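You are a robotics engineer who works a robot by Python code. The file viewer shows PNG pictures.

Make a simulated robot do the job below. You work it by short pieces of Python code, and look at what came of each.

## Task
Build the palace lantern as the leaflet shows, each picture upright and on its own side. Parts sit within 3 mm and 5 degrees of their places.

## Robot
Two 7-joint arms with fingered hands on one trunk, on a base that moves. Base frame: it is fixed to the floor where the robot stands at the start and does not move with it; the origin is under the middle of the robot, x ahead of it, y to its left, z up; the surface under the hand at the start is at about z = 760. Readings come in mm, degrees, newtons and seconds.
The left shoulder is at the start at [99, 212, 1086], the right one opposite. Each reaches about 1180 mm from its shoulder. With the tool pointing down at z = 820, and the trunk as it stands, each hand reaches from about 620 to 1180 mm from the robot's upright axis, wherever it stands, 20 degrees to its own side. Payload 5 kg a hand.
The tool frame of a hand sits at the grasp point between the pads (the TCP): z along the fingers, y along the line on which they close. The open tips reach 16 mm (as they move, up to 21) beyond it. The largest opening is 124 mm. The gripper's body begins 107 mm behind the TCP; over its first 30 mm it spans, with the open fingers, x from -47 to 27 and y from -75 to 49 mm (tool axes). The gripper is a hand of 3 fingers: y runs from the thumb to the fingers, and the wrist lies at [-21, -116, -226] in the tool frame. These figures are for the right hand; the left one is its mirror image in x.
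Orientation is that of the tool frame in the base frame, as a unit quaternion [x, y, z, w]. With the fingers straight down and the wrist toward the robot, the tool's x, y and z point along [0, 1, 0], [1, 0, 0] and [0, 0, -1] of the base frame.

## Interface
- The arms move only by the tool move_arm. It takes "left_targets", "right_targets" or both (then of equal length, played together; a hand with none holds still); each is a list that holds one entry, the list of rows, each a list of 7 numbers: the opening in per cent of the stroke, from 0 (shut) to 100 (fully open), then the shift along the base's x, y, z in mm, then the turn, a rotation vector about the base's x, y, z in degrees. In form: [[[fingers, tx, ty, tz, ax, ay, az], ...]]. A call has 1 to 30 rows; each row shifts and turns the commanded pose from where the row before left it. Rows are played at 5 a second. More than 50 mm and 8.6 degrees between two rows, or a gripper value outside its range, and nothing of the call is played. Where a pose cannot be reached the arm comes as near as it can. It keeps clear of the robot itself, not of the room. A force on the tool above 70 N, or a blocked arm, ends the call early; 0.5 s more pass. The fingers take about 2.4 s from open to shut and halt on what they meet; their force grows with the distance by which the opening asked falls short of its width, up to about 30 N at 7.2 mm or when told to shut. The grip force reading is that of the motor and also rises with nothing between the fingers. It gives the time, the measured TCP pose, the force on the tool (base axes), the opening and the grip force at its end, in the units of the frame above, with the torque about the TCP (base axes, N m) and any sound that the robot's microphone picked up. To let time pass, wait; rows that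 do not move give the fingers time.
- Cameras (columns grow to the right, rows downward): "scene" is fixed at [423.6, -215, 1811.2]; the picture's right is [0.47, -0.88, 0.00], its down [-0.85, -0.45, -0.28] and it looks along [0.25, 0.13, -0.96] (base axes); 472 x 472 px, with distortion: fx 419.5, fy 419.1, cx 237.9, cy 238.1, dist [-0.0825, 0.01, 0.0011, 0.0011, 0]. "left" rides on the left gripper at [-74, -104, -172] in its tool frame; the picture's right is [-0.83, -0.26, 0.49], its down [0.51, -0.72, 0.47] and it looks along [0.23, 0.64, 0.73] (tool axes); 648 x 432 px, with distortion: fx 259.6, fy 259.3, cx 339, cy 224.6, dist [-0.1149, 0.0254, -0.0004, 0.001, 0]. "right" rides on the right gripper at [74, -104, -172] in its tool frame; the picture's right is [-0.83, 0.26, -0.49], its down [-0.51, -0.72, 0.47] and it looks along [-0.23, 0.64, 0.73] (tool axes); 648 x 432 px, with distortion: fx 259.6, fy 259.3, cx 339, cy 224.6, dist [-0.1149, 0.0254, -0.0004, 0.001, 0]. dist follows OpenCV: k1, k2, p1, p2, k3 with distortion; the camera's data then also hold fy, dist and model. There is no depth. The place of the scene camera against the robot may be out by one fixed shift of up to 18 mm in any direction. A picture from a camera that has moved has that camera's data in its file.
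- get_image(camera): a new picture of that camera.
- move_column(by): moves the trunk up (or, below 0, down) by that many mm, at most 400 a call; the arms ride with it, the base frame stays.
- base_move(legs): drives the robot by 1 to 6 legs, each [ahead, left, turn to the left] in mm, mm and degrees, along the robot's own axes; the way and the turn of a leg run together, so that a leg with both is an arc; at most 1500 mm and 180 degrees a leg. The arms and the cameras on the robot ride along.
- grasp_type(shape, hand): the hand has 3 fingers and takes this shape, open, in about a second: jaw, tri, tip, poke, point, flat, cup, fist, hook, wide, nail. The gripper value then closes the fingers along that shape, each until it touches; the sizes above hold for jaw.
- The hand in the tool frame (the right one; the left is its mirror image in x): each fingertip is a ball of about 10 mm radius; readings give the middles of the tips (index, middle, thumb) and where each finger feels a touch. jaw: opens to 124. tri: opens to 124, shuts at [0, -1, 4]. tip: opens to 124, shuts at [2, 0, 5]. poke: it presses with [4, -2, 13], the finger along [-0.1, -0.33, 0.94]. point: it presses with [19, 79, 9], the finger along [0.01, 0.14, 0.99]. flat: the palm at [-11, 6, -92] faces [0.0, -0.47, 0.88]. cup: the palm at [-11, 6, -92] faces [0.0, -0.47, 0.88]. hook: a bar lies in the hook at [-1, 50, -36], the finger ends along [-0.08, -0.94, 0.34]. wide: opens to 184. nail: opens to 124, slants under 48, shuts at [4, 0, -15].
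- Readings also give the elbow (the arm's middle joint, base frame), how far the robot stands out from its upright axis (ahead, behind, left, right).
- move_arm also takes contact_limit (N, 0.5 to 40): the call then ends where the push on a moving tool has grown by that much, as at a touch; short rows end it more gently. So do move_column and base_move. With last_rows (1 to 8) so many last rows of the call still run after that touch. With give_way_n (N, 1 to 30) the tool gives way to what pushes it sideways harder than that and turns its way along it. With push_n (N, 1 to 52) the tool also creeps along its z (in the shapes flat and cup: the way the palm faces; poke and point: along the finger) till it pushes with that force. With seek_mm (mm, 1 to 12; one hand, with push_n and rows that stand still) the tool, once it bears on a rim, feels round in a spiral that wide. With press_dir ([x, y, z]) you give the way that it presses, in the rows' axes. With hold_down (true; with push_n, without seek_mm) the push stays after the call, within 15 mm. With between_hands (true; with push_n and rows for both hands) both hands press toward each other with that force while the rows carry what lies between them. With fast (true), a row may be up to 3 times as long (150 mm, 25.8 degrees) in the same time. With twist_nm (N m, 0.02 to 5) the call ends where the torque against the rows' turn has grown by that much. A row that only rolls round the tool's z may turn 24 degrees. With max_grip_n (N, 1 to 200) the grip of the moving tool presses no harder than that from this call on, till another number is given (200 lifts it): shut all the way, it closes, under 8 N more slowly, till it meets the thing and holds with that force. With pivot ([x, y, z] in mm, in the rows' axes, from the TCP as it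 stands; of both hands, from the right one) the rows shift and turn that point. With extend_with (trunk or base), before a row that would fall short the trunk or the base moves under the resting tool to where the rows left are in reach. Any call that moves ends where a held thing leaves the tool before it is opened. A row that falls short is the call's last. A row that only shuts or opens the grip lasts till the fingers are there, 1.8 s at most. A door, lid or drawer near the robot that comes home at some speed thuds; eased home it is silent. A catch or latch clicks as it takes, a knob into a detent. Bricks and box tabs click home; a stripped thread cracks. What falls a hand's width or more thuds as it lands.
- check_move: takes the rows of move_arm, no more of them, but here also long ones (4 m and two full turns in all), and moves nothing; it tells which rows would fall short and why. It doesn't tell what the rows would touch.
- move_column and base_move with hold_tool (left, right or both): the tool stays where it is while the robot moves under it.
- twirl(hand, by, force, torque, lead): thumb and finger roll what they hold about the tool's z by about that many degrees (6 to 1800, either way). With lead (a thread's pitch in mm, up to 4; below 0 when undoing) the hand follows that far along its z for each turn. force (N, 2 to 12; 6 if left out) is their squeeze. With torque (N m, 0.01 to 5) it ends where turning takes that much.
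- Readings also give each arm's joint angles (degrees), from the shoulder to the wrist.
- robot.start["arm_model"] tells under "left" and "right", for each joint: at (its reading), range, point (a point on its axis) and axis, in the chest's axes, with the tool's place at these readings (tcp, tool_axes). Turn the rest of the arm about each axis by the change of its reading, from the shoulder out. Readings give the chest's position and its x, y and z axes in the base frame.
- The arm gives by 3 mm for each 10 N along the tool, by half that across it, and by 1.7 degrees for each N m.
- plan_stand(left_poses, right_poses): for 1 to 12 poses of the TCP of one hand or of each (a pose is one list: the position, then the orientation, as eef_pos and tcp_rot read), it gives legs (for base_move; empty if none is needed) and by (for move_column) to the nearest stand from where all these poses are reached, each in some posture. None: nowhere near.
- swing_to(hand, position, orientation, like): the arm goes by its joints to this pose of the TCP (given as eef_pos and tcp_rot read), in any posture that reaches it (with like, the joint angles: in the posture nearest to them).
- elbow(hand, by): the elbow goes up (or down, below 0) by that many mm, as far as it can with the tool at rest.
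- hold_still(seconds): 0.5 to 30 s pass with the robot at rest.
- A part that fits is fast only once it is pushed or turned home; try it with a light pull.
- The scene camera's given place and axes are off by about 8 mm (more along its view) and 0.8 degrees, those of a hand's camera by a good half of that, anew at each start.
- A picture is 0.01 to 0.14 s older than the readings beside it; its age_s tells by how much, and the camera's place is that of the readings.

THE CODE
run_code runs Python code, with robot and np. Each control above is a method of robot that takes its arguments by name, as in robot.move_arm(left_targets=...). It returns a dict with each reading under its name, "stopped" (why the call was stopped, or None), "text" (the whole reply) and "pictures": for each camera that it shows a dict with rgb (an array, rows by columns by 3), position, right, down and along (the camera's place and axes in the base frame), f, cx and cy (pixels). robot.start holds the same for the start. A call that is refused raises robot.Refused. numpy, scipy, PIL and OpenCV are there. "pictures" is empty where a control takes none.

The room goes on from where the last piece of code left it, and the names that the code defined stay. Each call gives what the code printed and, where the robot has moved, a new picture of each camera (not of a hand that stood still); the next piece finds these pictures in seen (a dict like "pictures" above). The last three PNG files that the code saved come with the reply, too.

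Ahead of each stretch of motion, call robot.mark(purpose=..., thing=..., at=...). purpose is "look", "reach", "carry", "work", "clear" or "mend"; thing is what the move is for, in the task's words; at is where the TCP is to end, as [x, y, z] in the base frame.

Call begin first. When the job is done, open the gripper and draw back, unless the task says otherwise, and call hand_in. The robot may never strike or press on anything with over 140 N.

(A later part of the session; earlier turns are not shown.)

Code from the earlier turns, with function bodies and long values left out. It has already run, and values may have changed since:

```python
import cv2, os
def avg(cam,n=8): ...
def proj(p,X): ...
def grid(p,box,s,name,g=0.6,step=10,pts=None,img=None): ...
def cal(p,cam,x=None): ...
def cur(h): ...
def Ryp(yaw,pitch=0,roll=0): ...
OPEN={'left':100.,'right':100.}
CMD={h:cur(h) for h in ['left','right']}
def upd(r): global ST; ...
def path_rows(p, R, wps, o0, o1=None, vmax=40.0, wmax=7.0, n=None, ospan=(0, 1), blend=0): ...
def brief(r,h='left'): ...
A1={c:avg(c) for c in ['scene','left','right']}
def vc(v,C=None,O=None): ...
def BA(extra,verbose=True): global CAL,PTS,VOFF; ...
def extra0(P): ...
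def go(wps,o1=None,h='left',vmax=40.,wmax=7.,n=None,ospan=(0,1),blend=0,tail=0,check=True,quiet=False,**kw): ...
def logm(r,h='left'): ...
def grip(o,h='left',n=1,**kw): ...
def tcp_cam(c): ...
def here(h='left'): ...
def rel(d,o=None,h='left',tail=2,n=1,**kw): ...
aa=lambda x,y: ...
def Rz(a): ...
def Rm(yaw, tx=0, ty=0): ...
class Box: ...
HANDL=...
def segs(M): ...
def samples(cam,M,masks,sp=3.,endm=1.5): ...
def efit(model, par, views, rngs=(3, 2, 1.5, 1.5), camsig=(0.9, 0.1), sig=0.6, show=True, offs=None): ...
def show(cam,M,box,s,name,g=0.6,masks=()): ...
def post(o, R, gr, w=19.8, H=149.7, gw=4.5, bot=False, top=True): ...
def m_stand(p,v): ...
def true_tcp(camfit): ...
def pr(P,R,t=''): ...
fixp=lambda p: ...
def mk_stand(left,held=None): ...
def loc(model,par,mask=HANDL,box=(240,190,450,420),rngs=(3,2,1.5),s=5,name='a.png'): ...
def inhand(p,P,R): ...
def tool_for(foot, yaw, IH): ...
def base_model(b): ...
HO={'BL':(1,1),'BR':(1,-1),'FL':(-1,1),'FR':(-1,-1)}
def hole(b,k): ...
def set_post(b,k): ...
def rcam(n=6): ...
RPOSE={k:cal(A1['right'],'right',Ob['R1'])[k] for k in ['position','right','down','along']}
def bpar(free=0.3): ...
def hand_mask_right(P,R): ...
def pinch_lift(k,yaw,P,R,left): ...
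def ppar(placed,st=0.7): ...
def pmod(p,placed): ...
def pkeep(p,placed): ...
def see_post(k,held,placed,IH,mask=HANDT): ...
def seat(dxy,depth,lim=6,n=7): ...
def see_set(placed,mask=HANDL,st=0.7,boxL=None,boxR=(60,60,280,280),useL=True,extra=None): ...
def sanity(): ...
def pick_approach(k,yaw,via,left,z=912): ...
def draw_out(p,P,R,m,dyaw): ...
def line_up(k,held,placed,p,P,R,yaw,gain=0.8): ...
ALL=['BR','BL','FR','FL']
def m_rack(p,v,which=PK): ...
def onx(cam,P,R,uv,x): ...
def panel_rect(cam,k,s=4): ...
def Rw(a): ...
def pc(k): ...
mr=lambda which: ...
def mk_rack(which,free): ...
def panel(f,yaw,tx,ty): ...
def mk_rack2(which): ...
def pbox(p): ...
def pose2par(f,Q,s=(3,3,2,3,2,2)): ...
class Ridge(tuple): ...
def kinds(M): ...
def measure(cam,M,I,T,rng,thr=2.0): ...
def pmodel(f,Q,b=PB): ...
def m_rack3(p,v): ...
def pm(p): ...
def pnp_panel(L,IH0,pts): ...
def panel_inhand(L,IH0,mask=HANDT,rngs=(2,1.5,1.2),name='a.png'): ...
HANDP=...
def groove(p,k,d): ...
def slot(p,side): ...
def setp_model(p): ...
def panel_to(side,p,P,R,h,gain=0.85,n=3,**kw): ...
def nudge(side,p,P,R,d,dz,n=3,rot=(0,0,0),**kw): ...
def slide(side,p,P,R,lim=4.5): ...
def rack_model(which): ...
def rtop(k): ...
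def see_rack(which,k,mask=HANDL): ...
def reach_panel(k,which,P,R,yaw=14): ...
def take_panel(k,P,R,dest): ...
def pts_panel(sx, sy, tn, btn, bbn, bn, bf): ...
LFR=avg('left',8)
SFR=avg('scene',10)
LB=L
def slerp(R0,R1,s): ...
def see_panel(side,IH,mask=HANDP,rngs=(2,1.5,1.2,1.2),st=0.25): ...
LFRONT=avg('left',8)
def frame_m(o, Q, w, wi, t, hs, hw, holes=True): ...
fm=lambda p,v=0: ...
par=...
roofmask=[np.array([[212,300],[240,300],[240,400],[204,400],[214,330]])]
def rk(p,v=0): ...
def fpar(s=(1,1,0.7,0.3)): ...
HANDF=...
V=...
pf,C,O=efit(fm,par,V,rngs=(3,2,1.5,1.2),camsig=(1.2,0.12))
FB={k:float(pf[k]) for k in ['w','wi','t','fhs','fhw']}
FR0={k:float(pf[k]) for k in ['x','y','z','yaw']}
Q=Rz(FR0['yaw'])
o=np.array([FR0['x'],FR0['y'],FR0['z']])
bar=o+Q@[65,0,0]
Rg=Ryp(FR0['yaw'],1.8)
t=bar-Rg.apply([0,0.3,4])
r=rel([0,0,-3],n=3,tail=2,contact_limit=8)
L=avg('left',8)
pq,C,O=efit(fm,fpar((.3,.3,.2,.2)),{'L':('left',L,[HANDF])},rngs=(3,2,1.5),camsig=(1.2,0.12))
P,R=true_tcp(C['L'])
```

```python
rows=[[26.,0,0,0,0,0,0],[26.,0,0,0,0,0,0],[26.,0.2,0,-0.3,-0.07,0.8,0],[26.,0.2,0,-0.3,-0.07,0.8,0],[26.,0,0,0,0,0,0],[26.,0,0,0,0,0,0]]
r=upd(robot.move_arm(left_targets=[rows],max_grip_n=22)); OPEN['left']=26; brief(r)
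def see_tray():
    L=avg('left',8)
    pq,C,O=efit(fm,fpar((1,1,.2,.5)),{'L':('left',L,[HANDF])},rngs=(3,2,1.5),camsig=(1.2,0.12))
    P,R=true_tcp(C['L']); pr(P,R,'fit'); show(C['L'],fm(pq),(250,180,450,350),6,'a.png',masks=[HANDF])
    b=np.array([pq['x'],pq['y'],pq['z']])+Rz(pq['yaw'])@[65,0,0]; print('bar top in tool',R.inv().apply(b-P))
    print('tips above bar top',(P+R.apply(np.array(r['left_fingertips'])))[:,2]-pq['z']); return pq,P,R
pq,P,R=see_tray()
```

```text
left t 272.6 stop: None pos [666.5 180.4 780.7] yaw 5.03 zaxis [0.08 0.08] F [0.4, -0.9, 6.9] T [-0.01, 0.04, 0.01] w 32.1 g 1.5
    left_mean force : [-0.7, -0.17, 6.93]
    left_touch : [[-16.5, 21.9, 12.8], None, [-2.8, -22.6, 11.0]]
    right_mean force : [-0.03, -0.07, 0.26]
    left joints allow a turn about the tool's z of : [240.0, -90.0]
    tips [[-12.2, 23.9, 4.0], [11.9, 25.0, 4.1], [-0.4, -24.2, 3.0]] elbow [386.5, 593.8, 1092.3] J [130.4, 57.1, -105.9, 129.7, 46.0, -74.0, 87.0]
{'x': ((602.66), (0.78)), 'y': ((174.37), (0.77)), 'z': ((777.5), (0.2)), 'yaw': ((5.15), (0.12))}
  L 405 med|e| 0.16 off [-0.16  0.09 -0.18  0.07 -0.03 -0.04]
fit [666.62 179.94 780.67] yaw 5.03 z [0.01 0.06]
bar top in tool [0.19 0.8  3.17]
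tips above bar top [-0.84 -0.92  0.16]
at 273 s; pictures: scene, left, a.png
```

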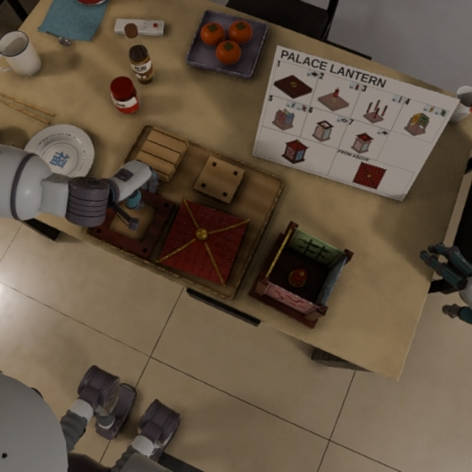

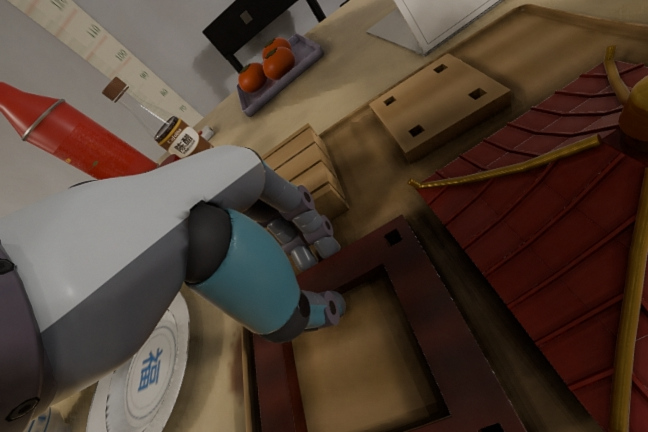

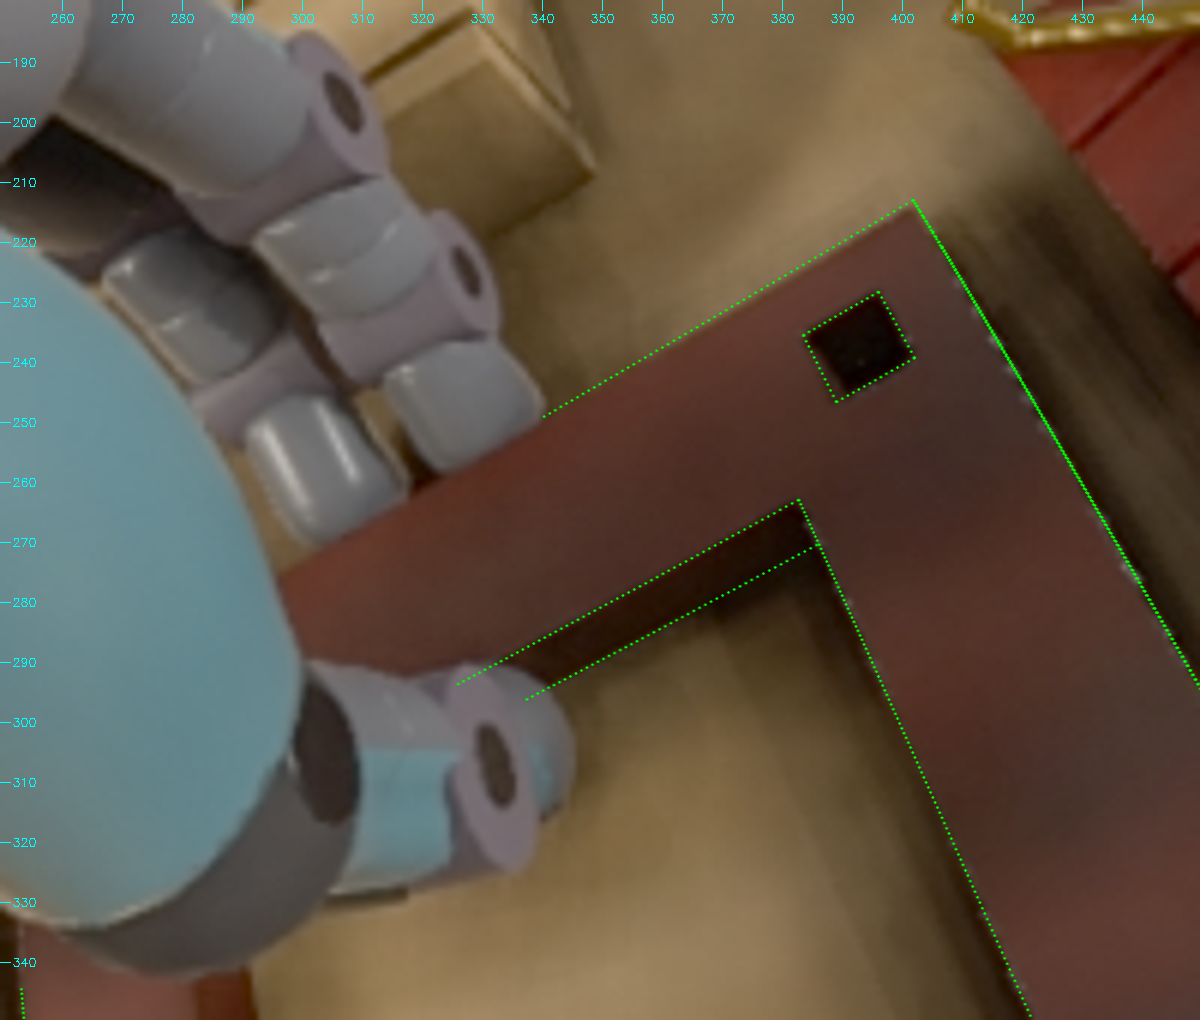

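```python
r=grip(0,n=3,max_grip_n=22)
robot.mark(purpose='carry',thing='top frame',at=[715.5,-263,955])
r=rel([0,0,12],n=4,tail=3); print(r['left_fingertips'])
def frame_inhand(L,IH0,mask=HANDF,rngs=(3,2,1.5,1.2),name='a.png',s=(2,2,2,1.5,3,3)):
    P,R=tcp_cam(L); par={**pose2par(P+R.apply(IH0[0]),R.as_matrix()@IH0[1],s),**{k:(v,.01) for k,v in FB.items()}}
    p,C,O=efit(fm,par,{'L':('left',L,[mask])},rngs=rngs,camsig=(0.001,0.001))
    I=inhand(p,P,R); print('centre in tool',I[0],'bar top in tool',I[0]+I[1]@[65,0,0],'up',np.degrees(I[1][:,2]))
    show(C['L'],fm(p),(240,190,550,432),4.5,name,masks=[mask]); return I
IHF0=inhand(pq,P,R)
L=avg('left',8); IHF=frame_inhand(L,IHF0,rngs=(6,4,3,2,1.5))
```

```text
left t 273.6 stop: None pos [666.4 180.6 780.8] yaw 5.11 zaxis [0.16 0.01] F [-1.2, 0.9, 7.0] T [-0.06, -0.02, 0.02] w 27.6 g 21.6
    left_mean force : [-0.47, -0.28, 6.26]
    left_touch : [[-13.4, 17.0, 7.2], [13.1, 16.0, 3.8], [-1.1, -15.9, 4.0]]
    right_mean force : [0.03, 0.14, 0.06]
    left joints allow a turn about the tool's z of : [240.0, -90.0]
    tips [[-12.1, 23.3, 4.7], [12.9, 22.5, 3.6], [0.3, -22.4, 2.9]] elbow [387.4, 594.4, 1092.2] J [130.3, 57.1, -105.9, 129.7, 45.8, -74.0, 87.1]
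rel [0, 0, 12] stop None tcp [666.52 180.12 790.4 ] F [0.11, -0.28, -1.94] T [0.05, -0.16, 0.04] heard None w 26.7 g 22.1 touch [[-11.8, 16.2, 5.5], [11.7, 16.5, 3.3], [0.5, -14.1, 3.5]]
[[-12.1, 23.3, 4.7], [11.1, 23.2, 3.5], [0.3, -22.4, 2.9]]
{'x': ((602.54), (0.08)), 'y': ((174.75), (0.03)), 'z': ((784.47), (0.13)), 'yaw': ((4.87), (0.04)), 'tx': ((-1.61), (0.22)), 'ty': ((-1.18), (0.11))}
  L 403 med|e| 0.17 off [-0. -0. -0.  0. -0.  0.]
centre in tool [  0.18 -64.22   5.69] bar top in tool [0.04 0.75 3.99] up [ -0.87  -1.5  -57.27]
at 275 s; pictures: scene, left, a.png
```

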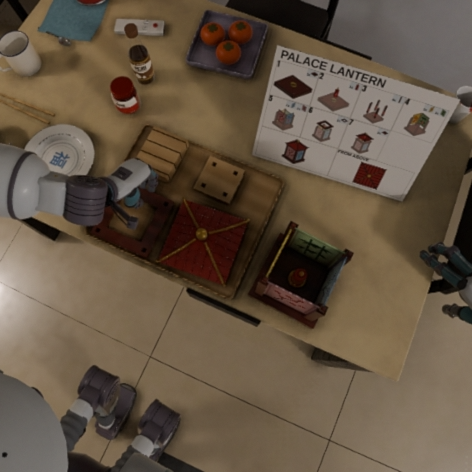

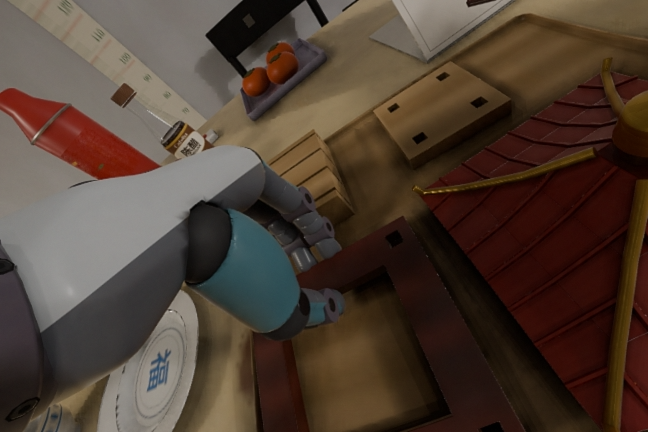

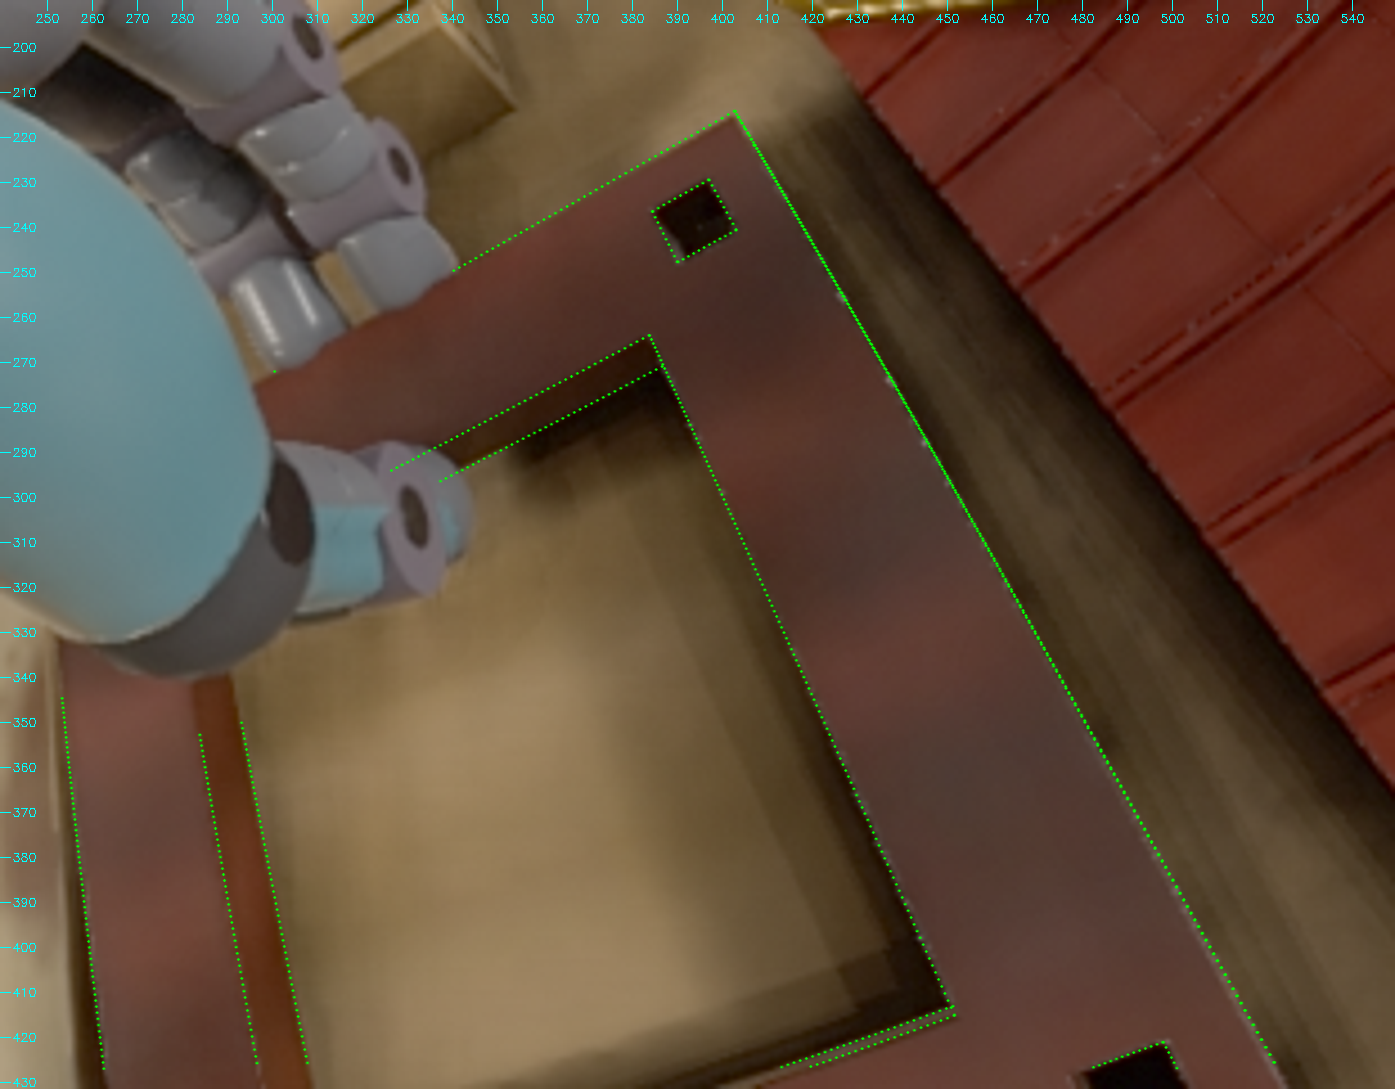

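```python
r=upd(robot.hold_still(seconds=2)); brief(r)
L=avg('left',8); IHF2=frame_inhand(L,IHF,rngs=(3,2,1.5))
```

```text
left t 277.1 stop: None pos [665.  179.4 790.7] yaw 4.94 zaxis [0.15 0.17] F [0.3, 0.0, -2.2] T [0.0, -0.13, 0.01] w 26.7 g 21.7
    left_mean force : [0.11, -0.05, -1.77]
    left_touch : [[-12.5, 16.6, 5.0], [11.9, 15.9, 3.7], [0.1, -13.9, 2.3]]
    right_mean force : [-0.03, -0.04, -0.12]
    tips [[-12.1, 23.3, 4.7], [11.1, 23.2, 3.5], [0.3, -22.4, 2.9]] elbow [387.3, 596.8, 1096.0] J [130.9, 57.3, -105.1, 130.1, 46.8, -74.8, 86.5]
{'x': ((602.52), (0.08)), 'y': ((174.75), (0.03)), 'z': ((784.37), (0.13)), 'yaw': ((4.87), (0.04)), 'tx': ((-1.62), (0.22)), 'ty': ((-1.17), (0.11))}
  L 403 med|e| 0.17 off [-0.  0.  0.  0. -0.  0.]
centre in tool [  0.18 -64.23   5.69] bar top in tool [0.05 0.75 3.98] up [ -0.86  -1.51 -57.27]
at 277 s; pictures: scene, a.png
```

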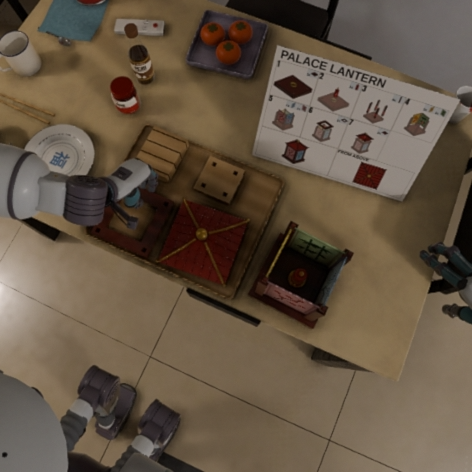

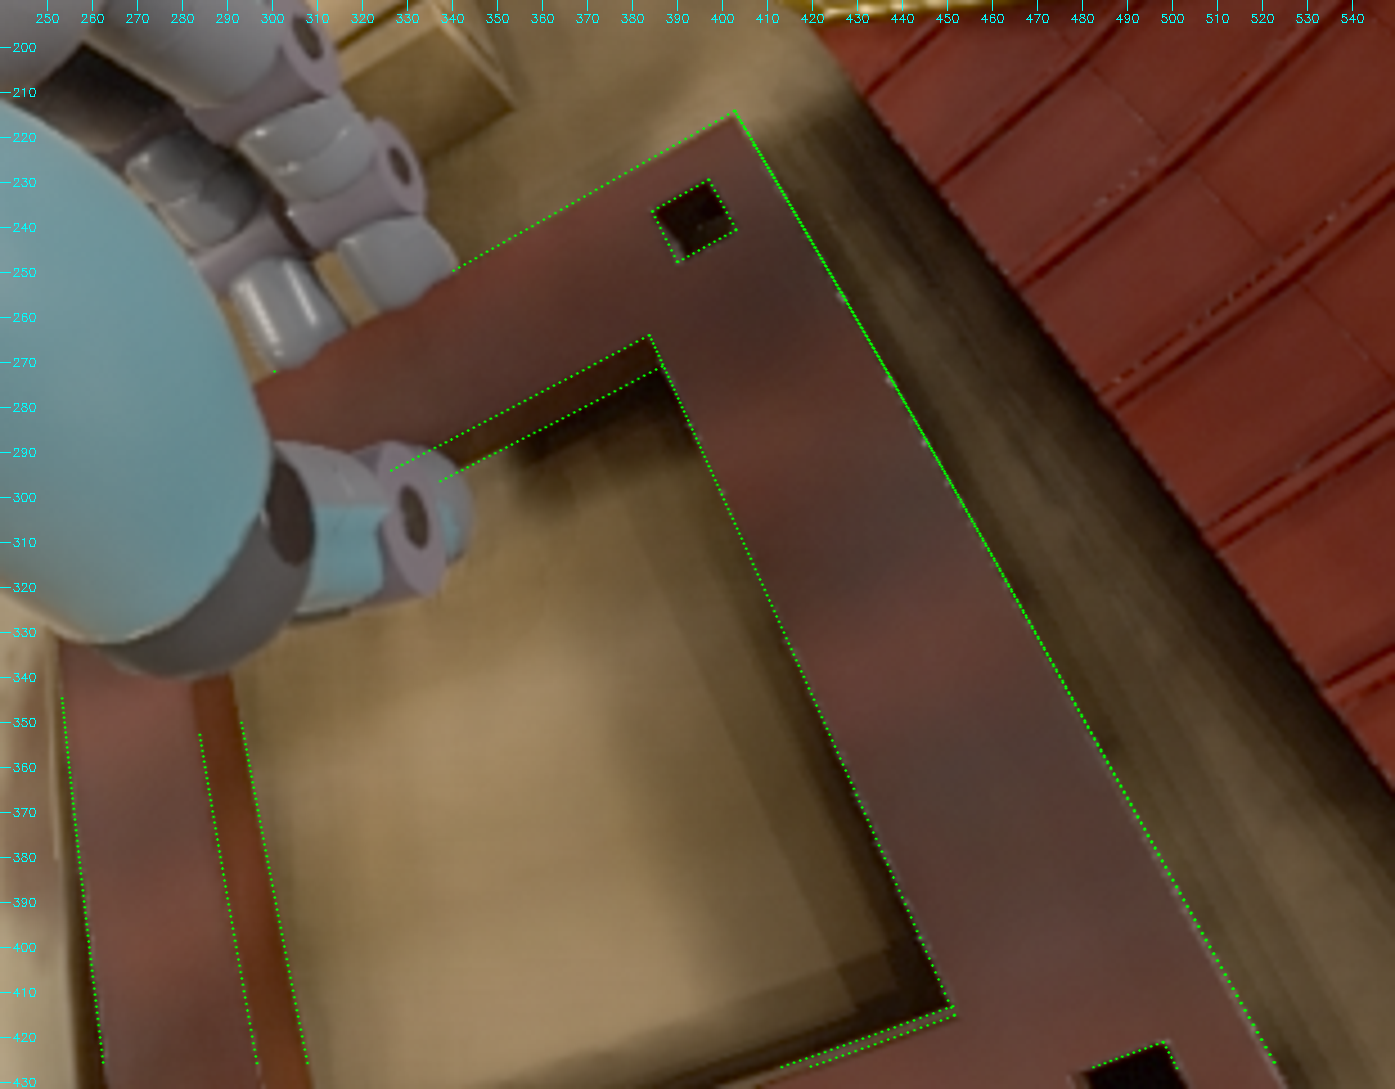

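```python
IHF=IHF2
p,_,_=see_set(ALL,st=0.3,useL=False,extra=setp_model)
def tenons(p): return {k:np.array([p['x'+k],p['y'+k],p['bz']])+Rm(p['yaw'+k],p['tx'+k],p['ty'+k])@[0,0,149.7+9] for k in ALL}
def ten_fit(p):
    T=tenons(p); c=np.mean(list(T.values()),0); a=sum(np.cross(np.r_[np.array(HO[k])*65.,0],T[k]-c)[2] for k in ALL)/(4*2*65.**2)
    return c,np.degrees(a),T
c,yw,T=ten_fit(p); print(c,yw); 
for k in ALL: print(k,T[k],T[k]-c-Rz(yw)@np.r_[np.array(HO[k])*65.,0])
```

```text
{'bx': ((650.59), (0.2)), 'by': ((-262.97), (0.25)), 'byaw': ((-0.05), (0.09)), 'xBR': ((714.9), (0.26)), 'yBR': ((-327.49), (0.32)), 'yawBR': ((-1.32), (1.14)), 'txBR': ((-0.23), (0.14)), 'tyBR': ((-0.46), (0.24)), 'xBL': ((716.3), (0.32)), 'yBL': ((-198.95), (0.35)), 'yawBL': ((-5.37), (1.36)), 'txBL': ((-0.39), (0.19)), 'tyBL': ((-0.17), (0.28)), 'xFR': ((585.79), (0.22)), 'yFR': ((-327.7), (0.31)), 'yawFR': ((-0.18), (0.7)), 'txFR': ((-0.01), (0.08)), 'tyFR': ((-0.38), (0.2)), 'xFL': ((586.15), (0.32)), 'yFL': ((-197.63), (0.35)), 'yawFL': ((-1.14), (1.3)), 'txFL': ((-0.31), (0.17)), 'tyFL': ((-0.38), (0.27))}
  R 700 med|e| 0.25 off [-2.23  0.41  1.44  0.04  0.04  0.06]
[ 650.13 -263.91  948.97] -0.13605107604199304
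BR [ 714.26 -328.78  948.97] [-0.71  0.29 -0.  ]
BL [ 715.22 -199.41  948.97] [-0.06 -0.35  0.  ]
FR [ 585.75 -328.75  948.97] [ 0.78 -0.    0.  ]
FL [ 585.28 -198.69  948.97] [ 0.    0.06 -0.  ]
at 277 s; pictures: b.png
```

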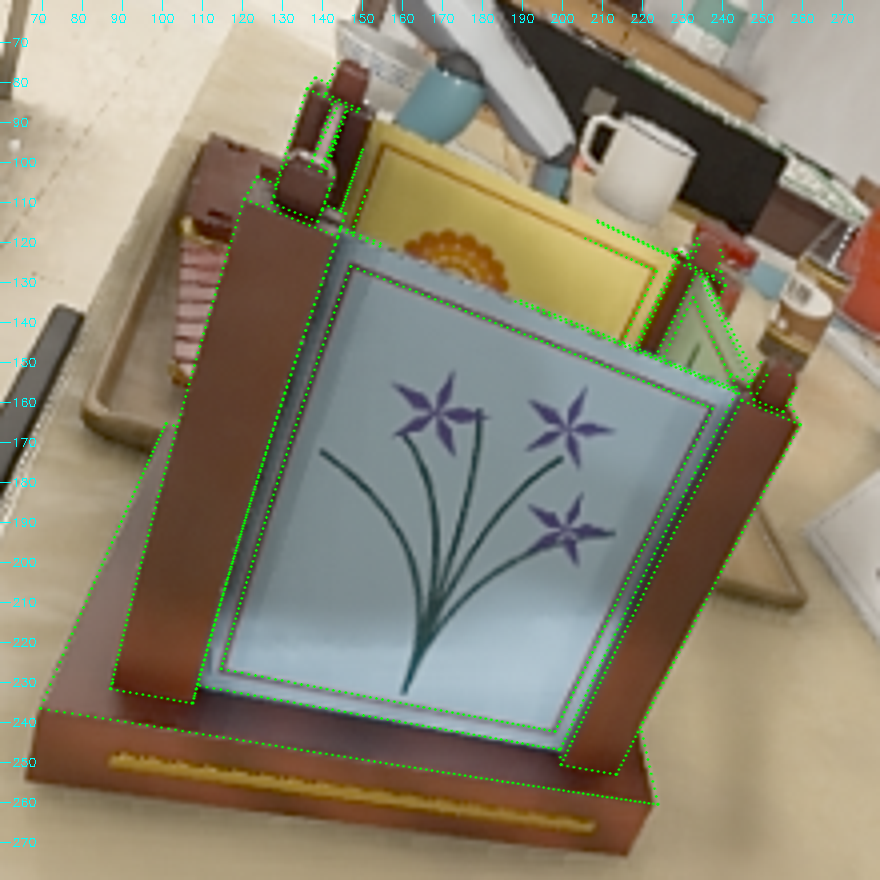

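```python
Pt,Rt=tool_for(np.r_[c[:2],985],yw,IHF); pr(Pt,Rt,'target')
print(sanity()); P,R=here(); CMD['left']=(P,R)
wps=[(P+[0,0,60],R),(P+[2,-20,135],slerp(R,Rt,0.4)),(np.array([690,-20,1002.]),slerp(R,Rt,0.9)),(Pt+[-2,25,8],Rt),(Pt,Rt)]
r=go(wps,vmax=22,blend=1.0,tail=1)
L=avg('left',8); IHF=frame_inhand(L,IHF,rngs=(4,3,2,1.5))
Rr=rcam(8); grid(Rr,(90,20,330,200),6,'b.png')
```

```text
target [ 714.48 -264.05  989.  ] yaw -0.04 z [-1.51 -0.86]
REBASE [-1.15 -0.14  8.19]
[-1.15 -0.14  8.19]
left t 283.4 stop: None pos [ 714.1 -264.8  988.6] yaw -0.01 zaxis [-1.46 -0.97] F [0.7, 0.1, -1.0] T [-0.04, -0.12, -0.05] w 27.0 g 22.2
    left_touch : [[-12.6, 16.8, 5.0], [12.2, 16.3, 4.3], [-0.5, -14.1, 3.3]]
    left joints allow a turn about the tool's z of : [180.0, -100.0]
    tips [[-12.1, 23.3, 4.7], [13.1, 23.2, 4.0], [0.3, -22.4, 2.9]] elbow [555.8, 199.6, 1227.5] J [144.0, 3.0, -93.2, 92.2, 72.0, -85.8, 90.8]
    cmd [ 714.48 -264.05  989.  ] mount [ -72.07 -102.96 -173.14]
{'x': ((651.9), (0.08)), 'y': ((-265.23), (0.04)), 'z': ((986.0), (0.17)), 'yaw': ((1.15), (0.05)), 'tx': ((2.55), (0.23)), 'ty': ((0.91), (0.12))}
  L 379 med|e| 0.32 off [ 0.  0.  0. -0.  0.  0.]
centre in tool [ -0.3  -63.13   4.7 ] bar top in tool [0.98 1.84 5.93] up [ -0.16   1.09 -57.29]
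at 283 s; pictures: scene, left, a.png, b.png
```

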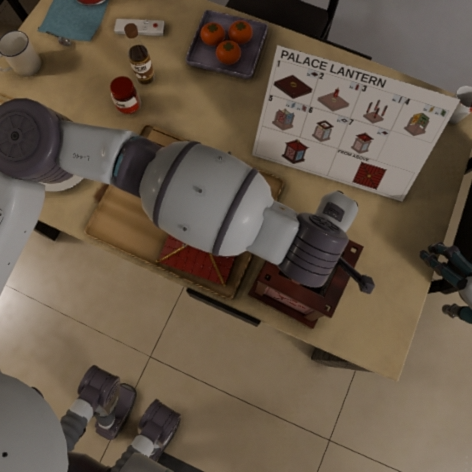

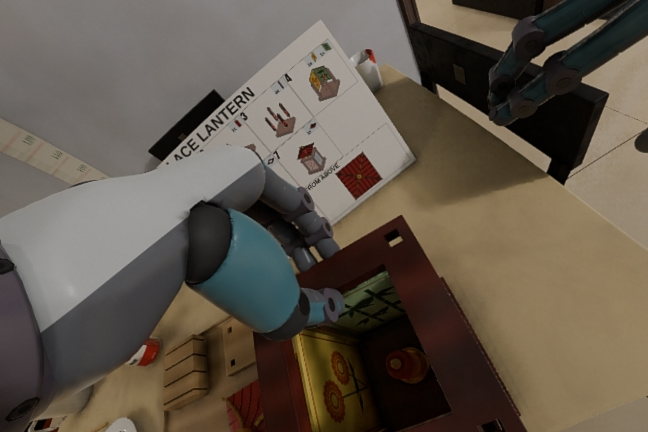

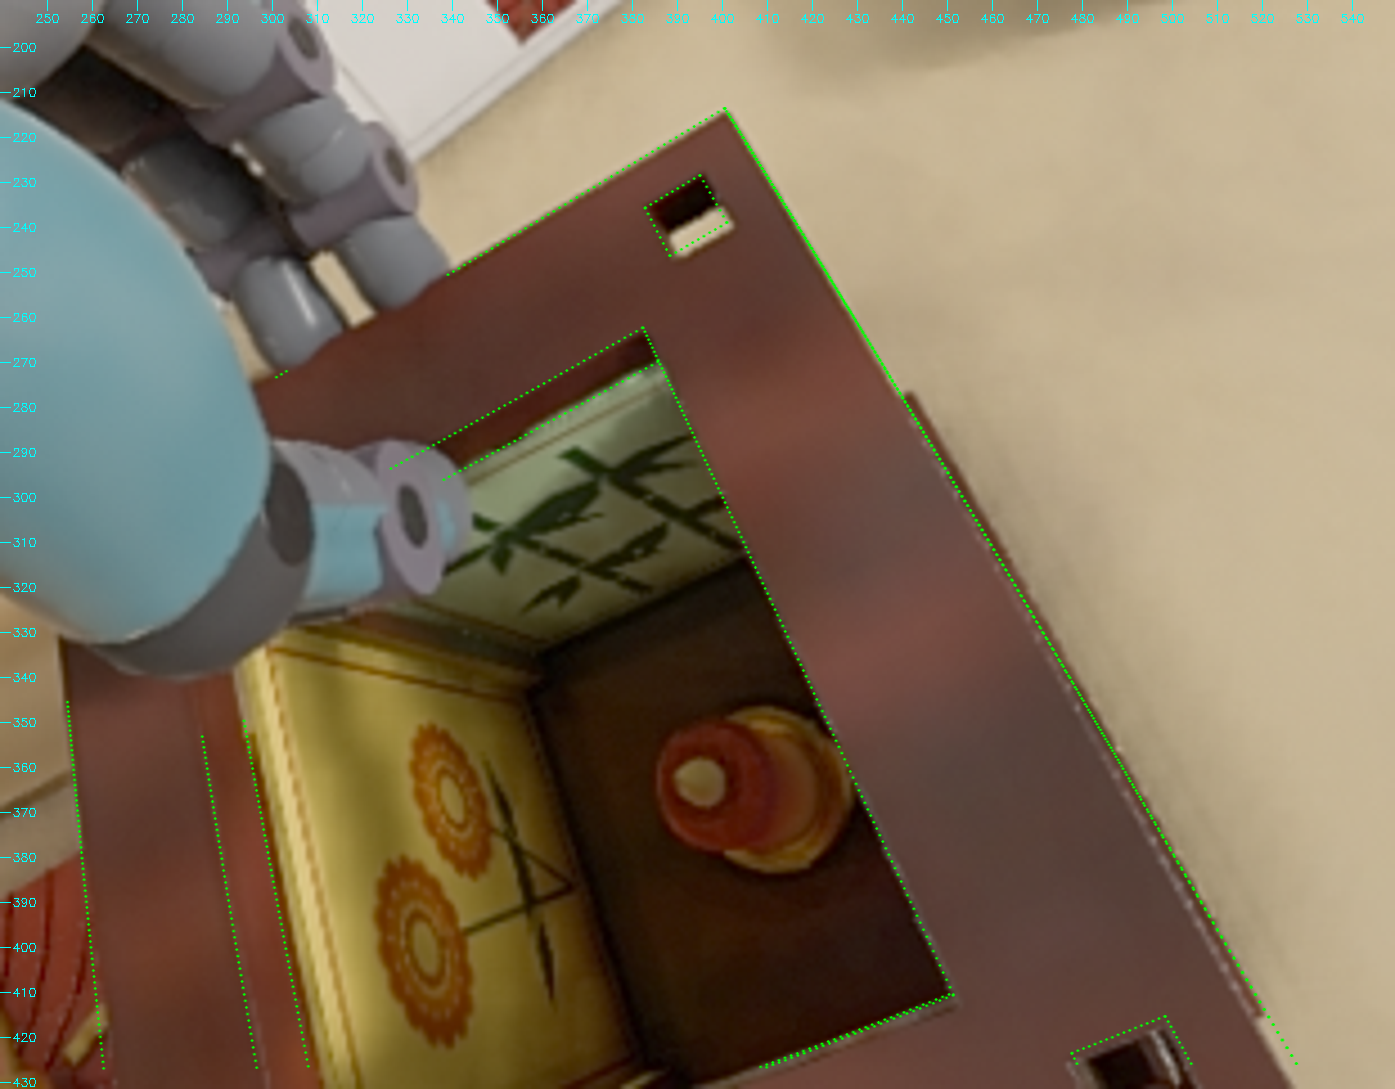

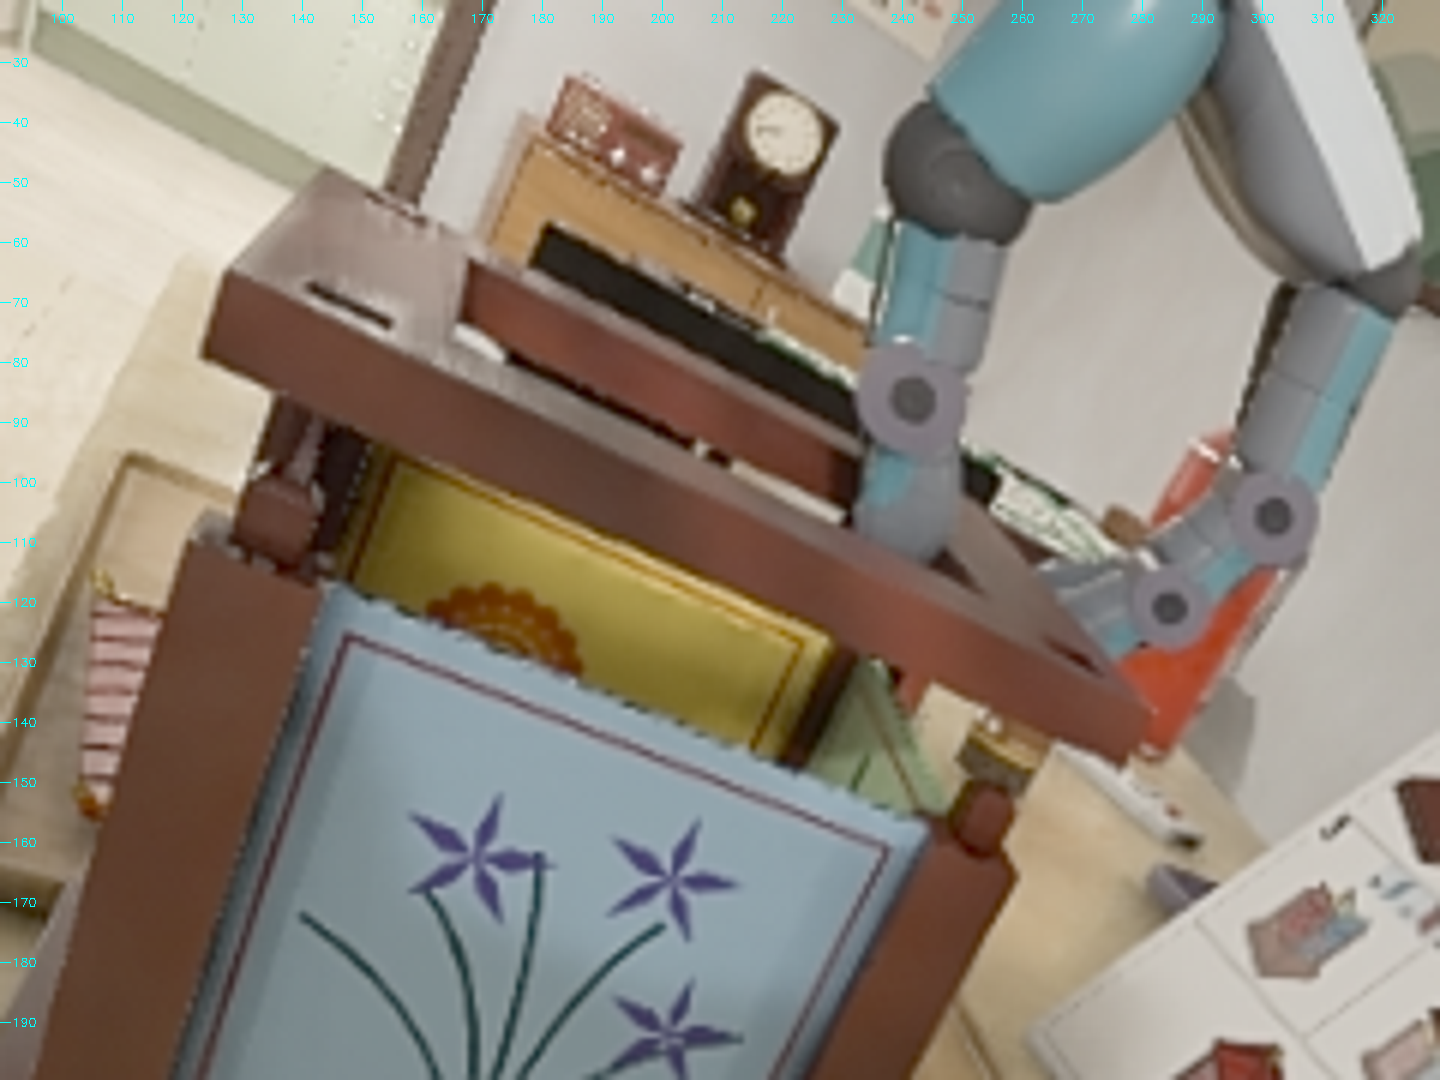

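```python
HANDF=np.array([[0,210],[110,172],[225,140],[262,145],[275,168],[305,180],[333,213],[343,250],[330,262],[300,277],[300,285],[335,285],[348,298],[348,315],[336,326],[305,332],[280,343],[255,335],[185,300],[120,375],[50,410],[0,432]])
def maskR_tri(P,R):
    cam=cal({**A1['right'],**RPOSE},'right'); out=[]
    for pts in ([[x,y,z] for x in(-14,14) for y,z in [(-12,6),(-35,16),(-45,-20),(-55,-70),(-15,-70),(-10,-20)]],[[x,y,z] for x in(-25,25) for y,z in [(14,0),(20,18),(62,0),(75,-30),(70,-70),(30,-60)]],[[x,y,z] for x in(-30,35) for y,z in [(70,-60),(60,-200),(-130,-200),(-75,-60)]]):
        uv=proj(cam,P+R.apply(np.array(pts,float))); out.append(cv2.convexHull(np.clip(uv,-2000,2000).astype(np.float32)).reshape(-1,2))
    return out
OFFR=np.array([-2.2,0.4,1.4,0.04,0.04,0.06])
def see_frame(IH,rngs=(2,1.5,1.2,1.2),s=(1,1,1,0.7,1,1),tfree=0.01):
    L=avg('left',8);Rr=rcam(8); P,R=tcp_cam(L)
    par={**bpar(),**ppar(ALL,0.25),**pose2par(P+R.apply(IH[0]),R.as_matrix()@IH[1],s),**{k:(v,.01) for k,v in FB.items()}}; par['t']=(FB['t'],tfree)
    for k in ALL: par['yaw'+k]=(-0.2,0.8)
    mod=lambda p,v:base_model(p)+pmod(p,ALL)+fm(p)+setp_model(p)
    mr=maskR_tri(P,R)
    p,C,O=efit(mod,par,{'L':('left',L,[HANDF]),'R':('right',Rr,mr)},rngs=rngs,camsig=(1.1,0.1),show=False,offs={'R':OFFR}); pkeep(p,ALL)
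    print({k:round(float(p[k]),2) for k in ['bx','by','byaw','x','y','z','yaw','tx','ty','t']},'off',O['L'],O['R'])
    P,R=true_tcp(C['L']); pr(P,R,'fit'); pr(*cur('left'),'read'); I=inhand(p,P,R); print('centre in tool',I[0],'up',np.degrees(I[1][:,2]))
    c,yw,T=ten_fit(p); Q=Rm(p['yaw'],p['tx'],p['ty']); f=np.array([p['x'],p['y'],p['z']]); print('tenon centre',c,'yaw %.2f'%yw)
    for k in ALL: print(k,'hole bottom - tenon top',f+Q@np.r_[np.array(HO[k])*65.,-p['t']]-T[k]-[0,0,3])
    show(C['L'],mod(p,0),(240,190,550,432),4.5,'a.png',masks=[HANDF]); show(C['R'],mod(p,0),(100,30,310,200),7,'b.png',masks=mr)
    return p,P,R
p,P,R=see_frame(IHF2,tfree=1)
```

```text
{'bx': 650.75, 'by': -262.95, 'byaw': -0.06, 'x': 650.45, 'y': -265.31, 'z': 982.22, 'yaw': 0.59, 'tx': -0.83, 'ty': 0.4, 't': 13.5} off [ 2.09  1.56  1.25  0.06 -0.1   0.06] [-2.15  0.05  1.65 -0.06  0.03  0.01]
fit [ 714.47 -265.3   986.71] yaw -0.01 z [-1.37 -0.98]
read [ 714.1 -264.8  988.6] yaw -0.01 z [-1.46 -0.97]
centre in tool [  0.09 -63.9    6.03] up [ -0.58  -2.2  -57.25]
tenon centre [ 650.13 -264.02  948.97] yaw -0.07
BR hole bottom - tenon top [ 1.98 -0.67 18.16]
BL hole bottom - tenon top [-0.   -0.42 17.23]
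FR hole bottom - tenon top [ 0.41 -1.99 16.27]
FL hole bottom - tenon top [-0.31 -2.45 15.35]
at 283 s; pictures: a.png, b.png
```

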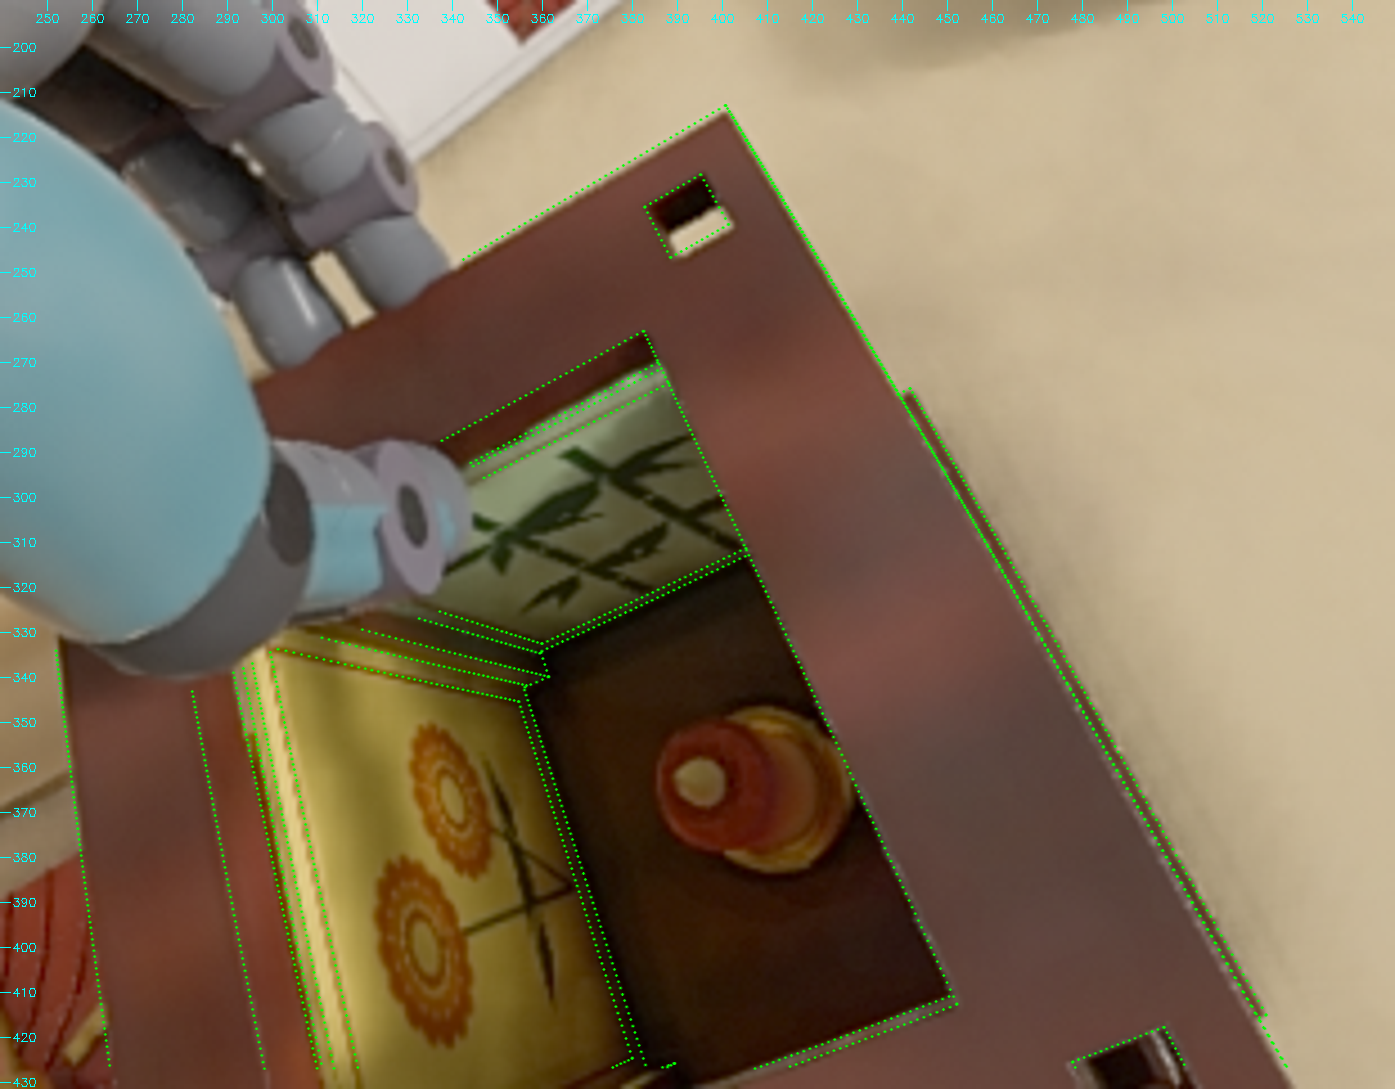

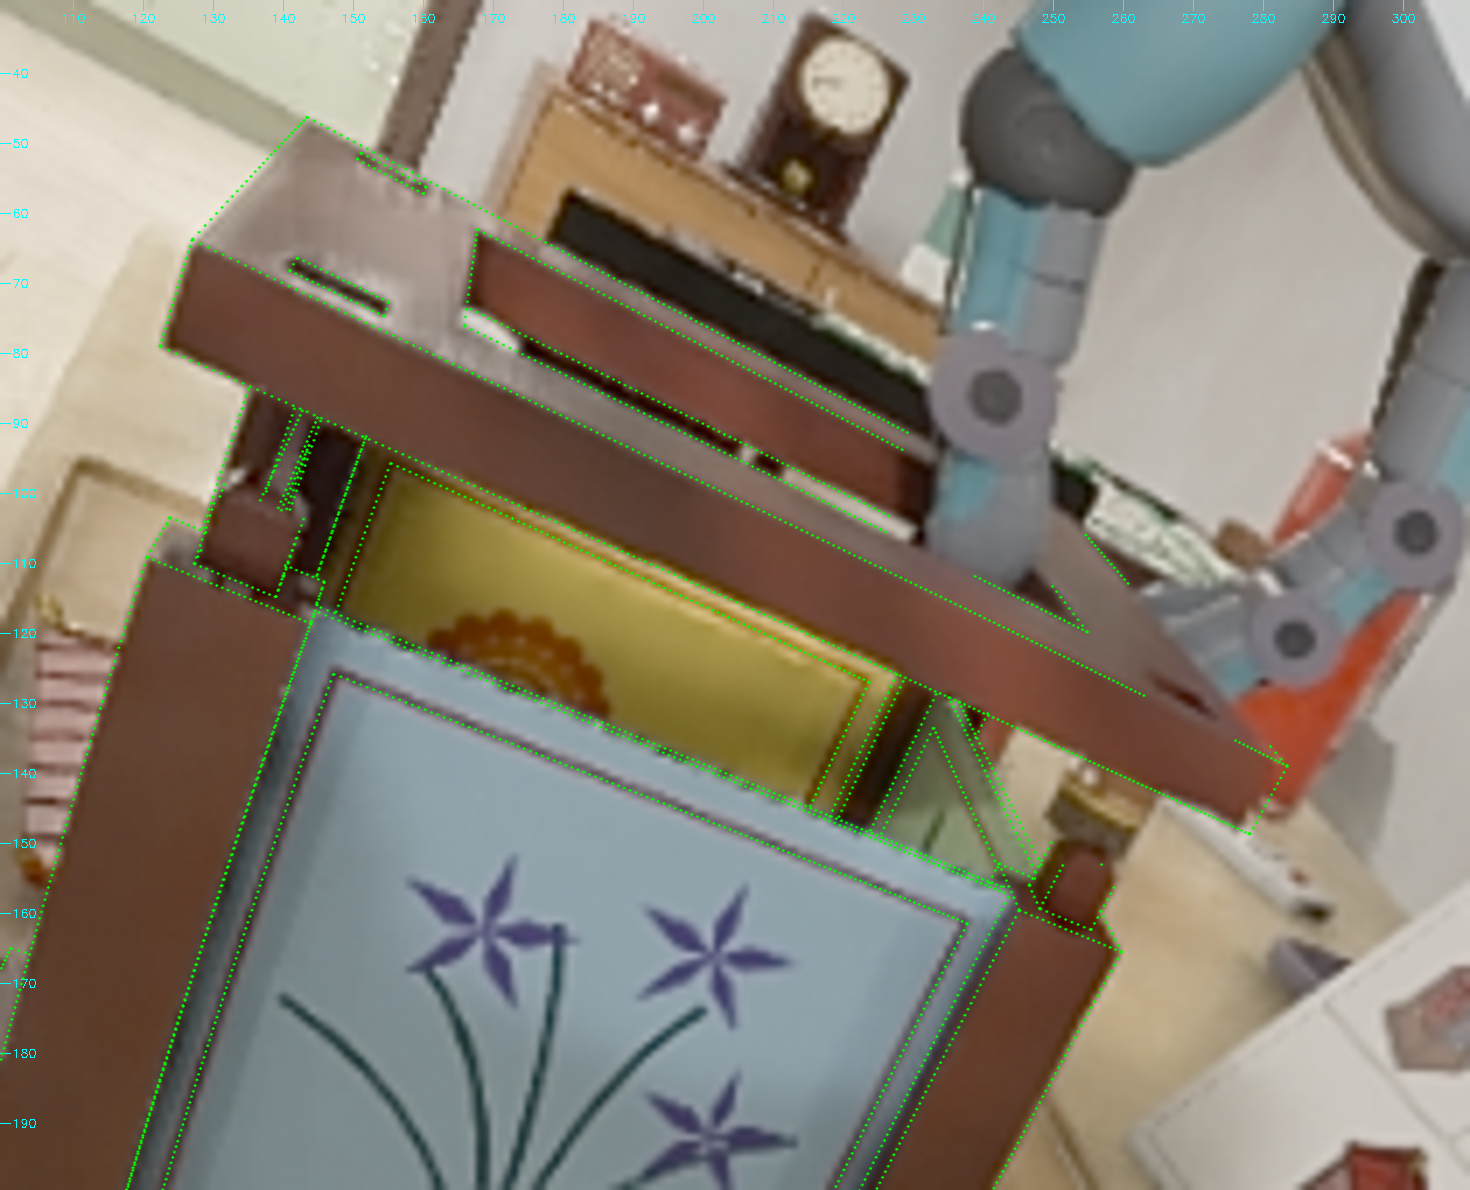

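```python
FB['t']=13.3
def frame_to(p,P,R,h,n=4,**kw):
    IH=inhand(p,P,R); c,yw,T=ten_fit(p)
    Pt,Rt=tool_for(np.r_[c[:2],952+h+FB['t']],yw,IH); print('move',Pt-P,np.degrees((Rt*R.inv()).as_rotvec()))
    mid=Pt.copy(); mid[2]=P[2]+0.3*(Pt[2]-P[2])
    rows=path_rows(P,R,[(mid,Rt)],0,0,n=2)+path_rows(mid,Rt,[(Pt,Rt)],0,0,n=n-2)+[[0.,0,0,0,0,0,0]]
    r=upd(robot.move_arm(left_targets=[rows],**kw)); CMD['left']=(Pt,Rt); print('stop',r['stopped'],r['left_wrist_force'],r.get('heard'))
    return see_frame(IH,rngs=(2.5,2,1.5,1.2,1.2),tfree=0.5)
p,P,R=frame_to(p,P,R,4)
```

```text
move [ -0.27   0.51 -13.85] [ 0.4   0.83 -0.67]
stop None [0.1, 0.0, -2.0] None
{'bx': 650.68, 'by': -262.86, 'byaw': -0.07, 'x': 651.45, 'y': -261.6, 'z': 969.84, 'yaw': -0.18, 'tx': 0.09, 'ty': -0.03, 't': 13.45} off [ 1.93 -0.03  0.01  0.08 -0.08  0.03] [-1.98  0.32  1.5   0.01  0.04  0.06]
fit [ 715.57 -262.42  973.08] yaw -0.75 z [-2.36 -0.54]
read [ 716.9 -262.3  974.3] yaw -0.82 z [-2.35 -0.55]
centre in tool [  0.03 -63.94   5.87] up [ -0.6   -2.27 -57.25]
tenon centre [ 650.14 -264.01  948.97] yaw -0.12
BR hole bottom - tenon top [1.99 2.4  4.29]
BL hole bottom - tenon top [1.49 2.44 4.35]
FR hole bottom - tenon top [0.32 2.63 4.49]
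FL hole bottom - tenon top [1.36 2.2  4.55]
at 285 s; pictures: scene, left, a.png, b.png
```

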